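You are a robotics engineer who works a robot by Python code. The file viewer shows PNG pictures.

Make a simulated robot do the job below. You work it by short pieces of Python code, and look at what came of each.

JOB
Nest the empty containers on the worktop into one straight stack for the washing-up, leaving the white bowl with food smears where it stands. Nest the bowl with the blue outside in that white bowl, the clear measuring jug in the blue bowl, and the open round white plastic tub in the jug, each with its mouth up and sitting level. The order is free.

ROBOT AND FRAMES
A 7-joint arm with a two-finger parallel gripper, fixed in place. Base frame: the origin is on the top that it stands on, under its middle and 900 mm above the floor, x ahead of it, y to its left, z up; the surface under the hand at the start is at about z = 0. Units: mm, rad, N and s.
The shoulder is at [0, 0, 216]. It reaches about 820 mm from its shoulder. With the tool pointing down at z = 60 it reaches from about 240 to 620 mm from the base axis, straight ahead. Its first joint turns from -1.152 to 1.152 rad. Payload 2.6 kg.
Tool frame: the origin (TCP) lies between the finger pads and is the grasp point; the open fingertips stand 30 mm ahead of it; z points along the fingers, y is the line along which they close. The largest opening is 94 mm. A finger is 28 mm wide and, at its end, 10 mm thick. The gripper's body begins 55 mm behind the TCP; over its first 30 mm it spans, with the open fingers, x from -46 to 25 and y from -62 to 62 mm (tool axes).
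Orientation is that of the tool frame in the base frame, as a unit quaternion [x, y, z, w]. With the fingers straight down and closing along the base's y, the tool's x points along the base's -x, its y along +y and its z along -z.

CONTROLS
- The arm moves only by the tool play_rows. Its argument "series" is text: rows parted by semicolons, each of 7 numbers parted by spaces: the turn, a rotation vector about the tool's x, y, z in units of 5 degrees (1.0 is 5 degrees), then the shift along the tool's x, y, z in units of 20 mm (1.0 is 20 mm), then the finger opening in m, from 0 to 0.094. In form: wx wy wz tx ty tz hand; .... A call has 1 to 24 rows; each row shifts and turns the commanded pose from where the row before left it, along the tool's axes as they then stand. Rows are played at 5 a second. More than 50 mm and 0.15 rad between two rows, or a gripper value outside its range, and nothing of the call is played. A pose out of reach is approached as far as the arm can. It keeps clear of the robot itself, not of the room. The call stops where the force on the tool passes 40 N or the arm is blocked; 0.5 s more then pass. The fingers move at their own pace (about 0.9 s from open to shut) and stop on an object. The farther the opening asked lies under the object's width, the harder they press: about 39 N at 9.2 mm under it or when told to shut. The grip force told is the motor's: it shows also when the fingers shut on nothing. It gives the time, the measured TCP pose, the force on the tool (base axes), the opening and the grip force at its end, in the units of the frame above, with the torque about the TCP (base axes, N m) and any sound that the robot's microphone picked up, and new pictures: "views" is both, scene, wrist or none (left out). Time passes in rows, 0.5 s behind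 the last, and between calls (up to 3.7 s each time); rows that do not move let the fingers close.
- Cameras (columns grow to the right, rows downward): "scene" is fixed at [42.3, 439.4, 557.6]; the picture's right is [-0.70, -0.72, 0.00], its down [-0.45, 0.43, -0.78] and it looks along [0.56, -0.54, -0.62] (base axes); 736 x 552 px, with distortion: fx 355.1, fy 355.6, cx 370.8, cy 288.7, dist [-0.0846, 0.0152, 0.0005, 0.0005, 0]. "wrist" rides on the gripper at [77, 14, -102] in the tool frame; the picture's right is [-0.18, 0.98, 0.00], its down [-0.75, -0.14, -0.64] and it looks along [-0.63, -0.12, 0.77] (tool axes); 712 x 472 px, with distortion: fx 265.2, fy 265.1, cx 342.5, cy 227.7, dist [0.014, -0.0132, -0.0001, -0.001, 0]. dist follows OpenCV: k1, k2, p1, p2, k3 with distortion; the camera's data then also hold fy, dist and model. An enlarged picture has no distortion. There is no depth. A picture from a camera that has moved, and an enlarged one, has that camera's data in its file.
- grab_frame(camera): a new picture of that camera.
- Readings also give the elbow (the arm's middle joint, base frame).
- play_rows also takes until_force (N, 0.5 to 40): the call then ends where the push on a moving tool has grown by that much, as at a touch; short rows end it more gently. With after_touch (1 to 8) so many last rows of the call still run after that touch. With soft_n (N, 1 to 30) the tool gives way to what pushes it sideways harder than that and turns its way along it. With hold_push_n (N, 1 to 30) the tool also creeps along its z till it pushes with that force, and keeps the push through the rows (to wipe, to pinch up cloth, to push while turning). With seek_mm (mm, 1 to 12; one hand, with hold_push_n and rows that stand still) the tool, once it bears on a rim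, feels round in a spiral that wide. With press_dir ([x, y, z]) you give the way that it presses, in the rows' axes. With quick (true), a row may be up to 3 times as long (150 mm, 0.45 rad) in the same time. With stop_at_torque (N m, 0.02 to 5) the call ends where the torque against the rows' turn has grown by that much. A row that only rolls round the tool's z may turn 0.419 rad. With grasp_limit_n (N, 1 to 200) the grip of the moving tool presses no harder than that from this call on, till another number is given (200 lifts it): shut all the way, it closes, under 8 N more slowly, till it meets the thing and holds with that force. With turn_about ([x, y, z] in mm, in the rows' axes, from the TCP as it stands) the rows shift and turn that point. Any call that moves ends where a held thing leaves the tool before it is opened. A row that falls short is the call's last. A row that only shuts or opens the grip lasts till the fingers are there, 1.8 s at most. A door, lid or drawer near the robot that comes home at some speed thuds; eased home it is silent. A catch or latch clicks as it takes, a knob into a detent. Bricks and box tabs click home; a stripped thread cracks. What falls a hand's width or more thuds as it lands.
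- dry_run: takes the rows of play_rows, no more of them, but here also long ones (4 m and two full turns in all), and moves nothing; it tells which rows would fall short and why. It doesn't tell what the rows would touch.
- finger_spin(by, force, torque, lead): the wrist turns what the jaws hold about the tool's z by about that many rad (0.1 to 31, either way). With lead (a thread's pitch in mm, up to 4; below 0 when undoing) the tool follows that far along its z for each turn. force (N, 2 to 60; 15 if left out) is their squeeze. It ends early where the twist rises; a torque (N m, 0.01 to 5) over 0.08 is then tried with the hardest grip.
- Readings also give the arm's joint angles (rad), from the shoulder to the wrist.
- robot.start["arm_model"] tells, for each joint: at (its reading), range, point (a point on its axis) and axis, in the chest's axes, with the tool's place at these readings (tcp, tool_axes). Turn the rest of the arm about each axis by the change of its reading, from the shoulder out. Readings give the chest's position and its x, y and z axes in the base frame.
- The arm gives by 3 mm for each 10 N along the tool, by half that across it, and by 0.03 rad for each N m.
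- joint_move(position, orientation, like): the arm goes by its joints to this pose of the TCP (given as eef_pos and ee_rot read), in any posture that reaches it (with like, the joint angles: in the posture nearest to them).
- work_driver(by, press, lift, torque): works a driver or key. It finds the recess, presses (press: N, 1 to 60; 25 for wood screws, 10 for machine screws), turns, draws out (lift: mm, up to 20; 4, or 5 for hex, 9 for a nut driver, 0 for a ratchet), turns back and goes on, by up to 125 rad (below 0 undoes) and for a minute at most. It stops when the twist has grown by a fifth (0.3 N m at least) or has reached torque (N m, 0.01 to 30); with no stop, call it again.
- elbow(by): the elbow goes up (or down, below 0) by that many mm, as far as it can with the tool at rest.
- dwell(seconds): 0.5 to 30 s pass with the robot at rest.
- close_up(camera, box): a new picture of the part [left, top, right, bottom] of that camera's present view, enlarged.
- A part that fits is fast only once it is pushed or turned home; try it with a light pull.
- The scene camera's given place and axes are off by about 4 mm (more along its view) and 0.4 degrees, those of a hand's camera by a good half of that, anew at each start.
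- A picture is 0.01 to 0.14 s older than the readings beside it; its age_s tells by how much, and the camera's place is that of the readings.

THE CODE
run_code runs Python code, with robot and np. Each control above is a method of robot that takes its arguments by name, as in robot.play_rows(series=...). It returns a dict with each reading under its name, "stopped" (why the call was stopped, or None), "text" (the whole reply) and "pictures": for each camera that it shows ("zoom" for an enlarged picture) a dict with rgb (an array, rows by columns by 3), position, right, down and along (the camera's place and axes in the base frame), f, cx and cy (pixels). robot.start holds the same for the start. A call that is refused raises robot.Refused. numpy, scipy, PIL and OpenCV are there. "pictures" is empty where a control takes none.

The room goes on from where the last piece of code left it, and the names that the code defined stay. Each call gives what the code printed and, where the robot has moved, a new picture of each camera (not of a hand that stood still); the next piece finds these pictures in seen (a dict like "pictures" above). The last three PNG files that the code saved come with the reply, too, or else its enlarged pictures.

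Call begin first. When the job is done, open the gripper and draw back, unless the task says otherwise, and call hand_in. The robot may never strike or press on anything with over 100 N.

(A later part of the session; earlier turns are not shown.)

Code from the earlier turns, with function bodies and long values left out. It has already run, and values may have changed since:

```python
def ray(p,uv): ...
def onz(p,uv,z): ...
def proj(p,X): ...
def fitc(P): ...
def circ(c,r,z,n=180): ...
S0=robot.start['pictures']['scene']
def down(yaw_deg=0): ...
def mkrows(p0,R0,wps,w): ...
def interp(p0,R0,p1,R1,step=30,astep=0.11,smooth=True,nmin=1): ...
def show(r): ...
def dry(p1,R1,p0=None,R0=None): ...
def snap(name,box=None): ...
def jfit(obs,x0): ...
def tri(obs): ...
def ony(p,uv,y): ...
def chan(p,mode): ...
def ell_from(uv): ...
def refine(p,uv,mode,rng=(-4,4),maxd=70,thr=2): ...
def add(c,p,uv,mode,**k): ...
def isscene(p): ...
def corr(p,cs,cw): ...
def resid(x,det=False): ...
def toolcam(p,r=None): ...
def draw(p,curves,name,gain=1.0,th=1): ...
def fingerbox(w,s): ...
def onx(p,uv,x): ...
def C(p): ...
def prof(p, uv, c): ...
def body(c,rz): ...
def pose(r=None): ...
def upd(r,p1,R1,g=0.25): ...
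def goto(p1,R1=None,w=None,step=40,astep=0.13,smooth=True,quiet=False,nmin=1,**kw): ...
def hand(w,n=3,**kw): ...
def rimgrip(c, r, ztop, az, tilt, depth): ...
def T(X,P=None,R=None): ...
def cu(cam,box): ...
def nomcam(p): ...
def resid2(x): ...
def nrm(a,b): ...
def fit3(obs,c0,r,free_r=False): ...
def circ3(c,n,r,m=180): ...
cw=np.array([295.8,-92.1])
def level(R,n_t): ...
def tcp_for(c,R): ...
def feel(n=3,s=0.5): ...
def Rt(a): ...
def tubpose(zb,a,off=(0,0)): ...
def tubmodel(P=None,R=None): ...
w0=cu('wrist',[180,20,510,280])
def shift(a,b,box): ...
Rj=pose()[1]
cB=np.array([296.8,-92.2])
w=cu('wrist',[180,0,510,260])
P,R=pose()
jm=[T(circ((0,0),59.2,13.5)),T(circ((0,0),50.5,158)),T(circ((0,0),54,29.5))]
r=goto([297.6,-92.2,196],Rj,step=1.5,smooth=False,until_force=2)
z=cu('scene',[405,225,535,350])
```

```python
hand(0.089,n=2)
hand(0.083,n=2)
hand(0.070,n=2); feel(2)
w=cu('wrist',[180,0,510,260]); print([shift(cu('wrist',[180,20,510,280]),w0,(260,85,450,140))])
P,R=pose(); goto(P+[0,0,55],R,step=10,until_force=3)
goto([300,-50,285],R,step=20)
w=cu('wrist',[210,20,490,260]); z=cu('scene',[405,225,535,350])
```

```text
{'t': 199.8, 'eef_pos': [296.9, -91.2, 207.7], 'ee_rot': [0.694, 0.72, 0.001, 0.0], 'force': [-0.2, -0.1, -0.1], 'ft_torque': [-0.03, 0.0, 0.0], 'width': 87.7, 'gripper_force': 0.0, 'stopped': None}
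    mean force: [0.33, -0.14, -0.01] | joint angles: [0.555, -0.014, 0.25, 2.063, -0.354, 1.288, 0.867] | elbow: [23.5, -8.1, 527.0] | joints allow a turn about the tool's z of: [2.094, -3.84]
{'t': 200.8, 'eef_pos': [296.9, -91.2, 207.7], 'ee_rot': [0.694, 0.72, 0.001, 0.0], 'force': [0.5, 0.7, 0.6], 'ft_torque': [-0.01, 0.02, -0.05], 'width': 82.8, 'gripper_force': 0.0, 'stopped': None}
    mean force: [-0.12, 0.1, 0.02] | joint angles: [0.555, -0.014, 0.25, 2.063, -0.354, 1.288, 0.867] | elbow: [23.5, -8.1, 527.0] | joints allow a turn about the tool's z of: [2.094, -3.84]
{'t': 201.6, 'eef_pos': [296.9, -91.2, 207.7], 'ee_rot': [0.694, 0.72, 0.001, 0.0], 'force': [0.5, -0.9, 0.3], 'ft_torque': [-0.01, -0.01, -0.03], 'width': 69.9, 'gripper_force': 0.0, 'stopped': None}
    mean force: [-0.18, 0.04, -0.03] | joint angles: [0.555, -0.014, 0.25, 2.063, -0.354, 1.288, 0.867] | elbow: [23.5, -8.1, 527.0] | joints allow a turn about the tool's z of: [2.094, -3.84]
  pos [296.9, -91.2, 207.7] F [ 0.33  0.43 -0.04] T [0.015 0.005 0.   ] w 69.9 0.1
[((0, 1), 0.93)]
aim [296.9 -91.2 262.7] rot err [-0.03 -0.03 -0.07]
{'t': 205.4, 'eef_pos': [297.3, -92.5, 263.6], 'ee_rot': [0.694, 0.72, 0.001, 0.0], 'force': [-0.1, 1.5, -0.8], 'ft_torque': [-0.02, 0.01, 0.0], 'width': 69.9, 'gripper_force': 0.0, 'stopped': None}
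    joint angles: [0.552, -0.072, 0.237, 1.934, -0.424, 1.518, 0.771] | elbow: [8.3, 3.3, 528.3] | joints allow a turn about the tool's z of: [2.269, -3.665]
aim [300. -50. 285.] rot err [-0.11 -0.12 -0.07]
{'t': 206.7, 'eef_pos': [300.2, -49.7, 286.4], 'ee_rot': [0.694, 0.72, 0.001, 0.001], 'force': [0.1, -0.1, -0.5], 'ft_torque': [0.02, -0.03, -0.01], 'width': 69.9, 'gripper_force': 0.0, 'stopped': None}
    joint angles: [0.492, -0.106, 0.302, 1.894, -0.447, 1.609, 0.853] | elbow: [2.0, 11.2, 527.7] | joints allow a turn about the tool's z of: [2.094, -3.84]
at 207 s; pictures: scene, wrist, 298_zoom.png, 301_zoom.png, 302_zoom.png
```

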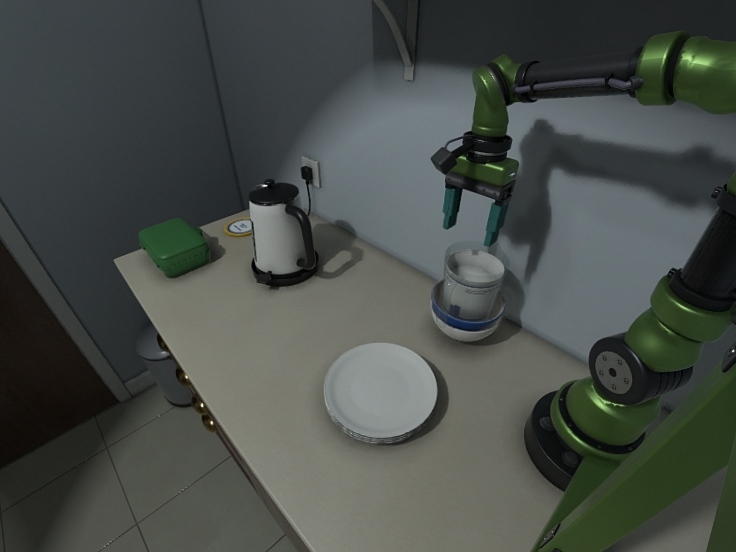

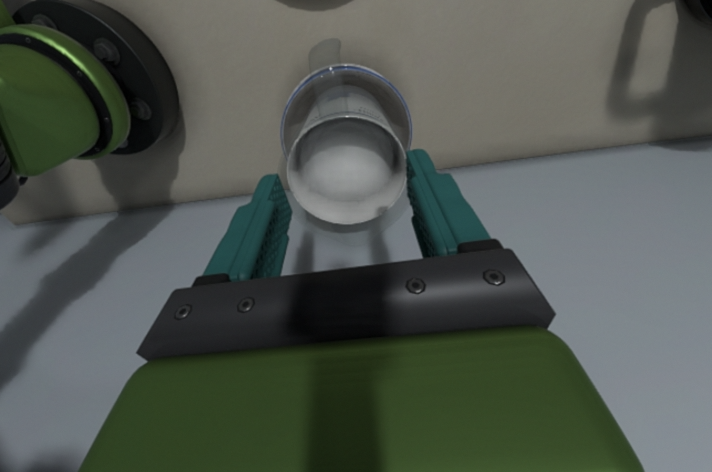

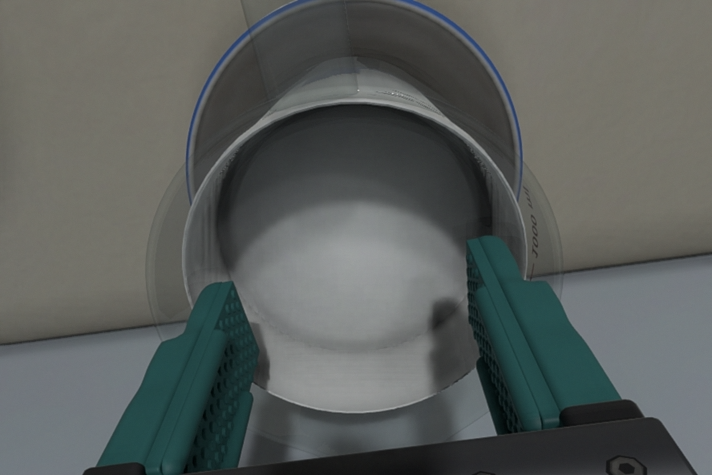

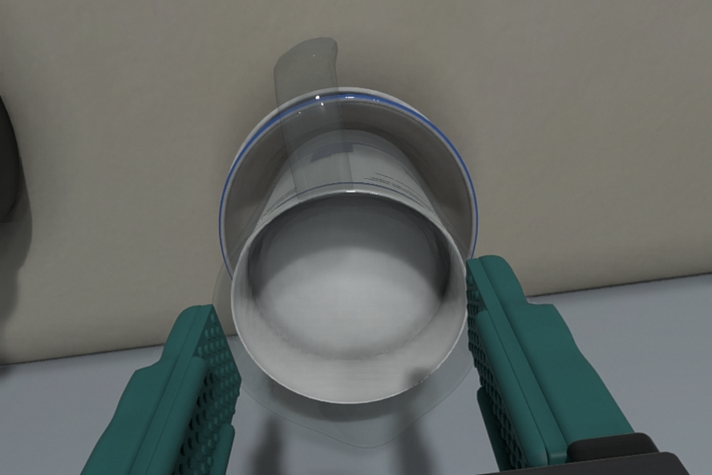

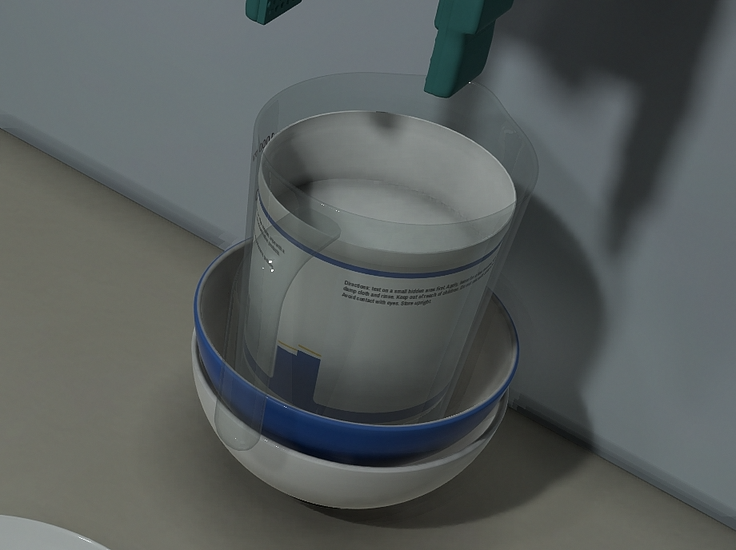

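```python
us=[(259,165),(275,133),(320,113),(380,112),(440,130),(490,163),(516,205),(500,237),(450,255),(380,250),(310,225),(270,193)]
uw5=[(232,295),(245,245),(290,204),(350,190),(410,204),(452,245),(467,300),(450,352),(405,392),(350,403),(290,390),(248,350)]
qs=refine(z,us,'bright',rng=(-5,5),maxd=40); qw=refine(w,uw5,'bright',rng=(-5,5),maxd=40)
print('tub rim'); cT,nT=fit3([(C(z),qs),(C(w),qw)],[297,-92,178],54,True)
bs=[(199,300),(212,268),(240,247),(205,342),(250,390),(330,420),(400,426),(460,412),(505,382),(517,345),(500,305)]
bw=[(222,225),(235,172),(280,118),(345,97),(410,114),(458,162),(476,220),(228,265),(474,255)]
print('blue rim'); fit3([(C(z),refine(z,bs,'blue',rng=(-5,5),maxd=30)),(C(w),refine(w,bw,'blue',rng=(-5,5),maxd=30))],[297,-92,95],73.4)
zA=z
goto([380,90,300],down(-60),w=0.094,step=25,quiet=True)
goto([400,170,300],down(0),step=25)
r=robot.dwell(seconds=20); print(r['text'])
z=cu('scene',[405,225,535,350])
print('stack drift px',shift(zA,z,(260,180,500,420)),shift(zA,z,(200,400,500,510)))
S1=robot.grab_frame(camera='scene')['pictures']['scene']
for n,bx in dict(kettle=(248,178,320,288),box=(138,218,212,278),plates=(335,345,440,445),lid=(222,217,252,238)).items(): print(n,shift(S0,S1,bx))
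lw=[(192,365),(215,425),(260,475),(320,503),(370,509),(430,495),(480,460)]
draw(C(z),[circ(cw,74.9,70),circ(cw,73.4,95.5),circ(cw,54,cT[2]),circ(cw,59.2,cT[2]+16)],'o1.png',1.5)
```

```text
tub rim
centre [297.3 -92.8 175.5] axis lean x,y deg [-0.73  0.09] r [54.6] rms 0.51
blue rim
centre [297.5 -93.   95. ] axis lean x,y deg [ 0.52 -0.45] r [] rms 0.39
aim [400. 170. 300.] rot err [-0.11 -0.11  0.  ]
{'t': 211.9, 'eef_pos': [401.0, 168.4, 301.4], 'ee_rot': [0.0, 1.0, -0.001, 0.001], 'force': [0.1, 0.1, 0.4], 'ft_torque': [0.0, -0.01, -0.01], 'width': 93.7, 'gripper_force': 0.1, 'stopped': None}
    joint angles: [0.112, 0.387, 0.717, 1.344, -0.822, 1.813, 0.016] | elbow: [139.2, 3.7, 494.5] | joints allow a turn about the tool's z of: [3.142, -3.142]
t: 231.9
eef_pos: [401.1, 168.2, 301.4]
ee_rot: [0.001, 1.0, -0.001, 0.001]
force: [0.2, 0.0, -0.3]
mean force: [0.05, -0.02, -0.04]
ft_torque: [0.04, -0.03, 0.02]
width: 93.7
gripper_force: 0.1
joint angles: [0.113, 0.387, 0.717, 1.344, -0.82, 1.813, 0.017]
elbow: [139.2, 3.7, 494.5]
chest position: [-0.1, -0.2, 214.9]
chest axes: [[1.0, 0.0, 0.0], [0.0, 1.0, 0.0], [0.0, 0.0, 1.0]]
stack drift px ((0, 0), 0.91) ((0, 0), 1.0)
kettle ((0, 0), 0.89)
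box ((0, 0), 1.0)
plates ((0, 0), 0.87)
lid ((0, 0), 1.0)
at 232 s; pictures: scene, wrist, o1.png
```

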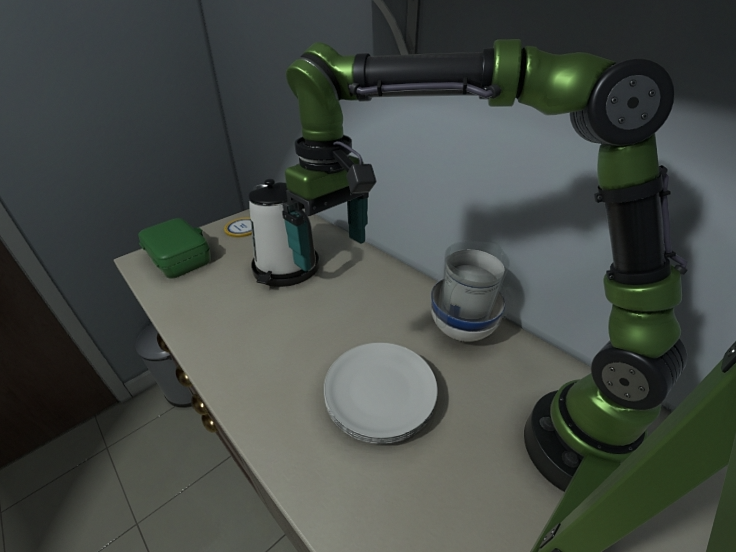

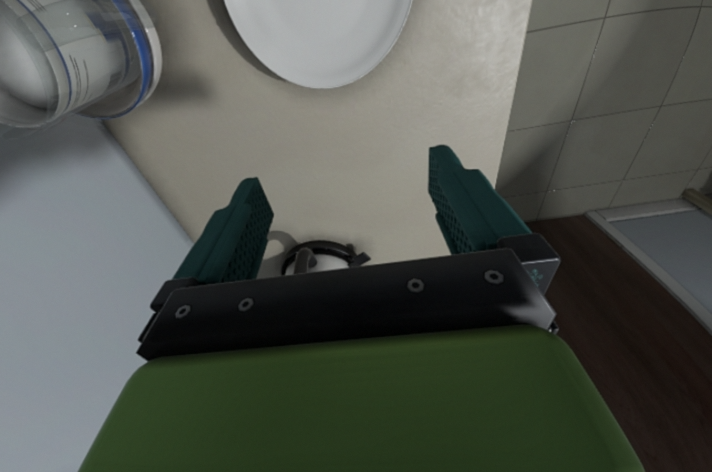

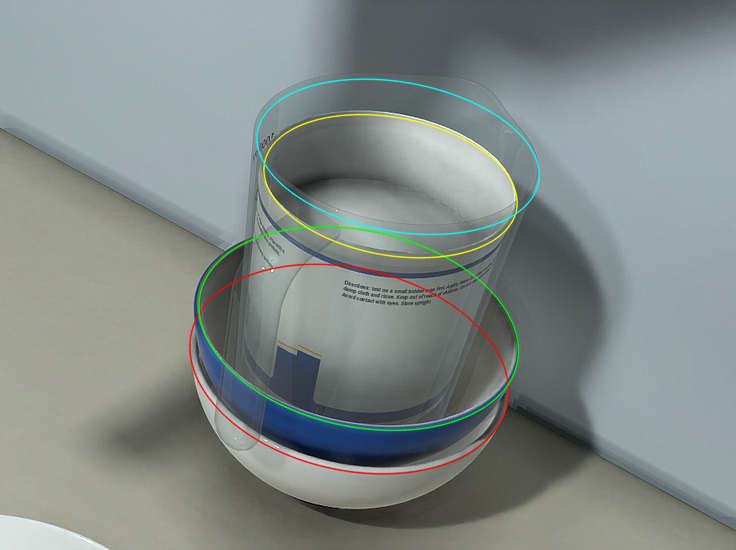

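Request:
hand_in()

```text
Handed in.
```

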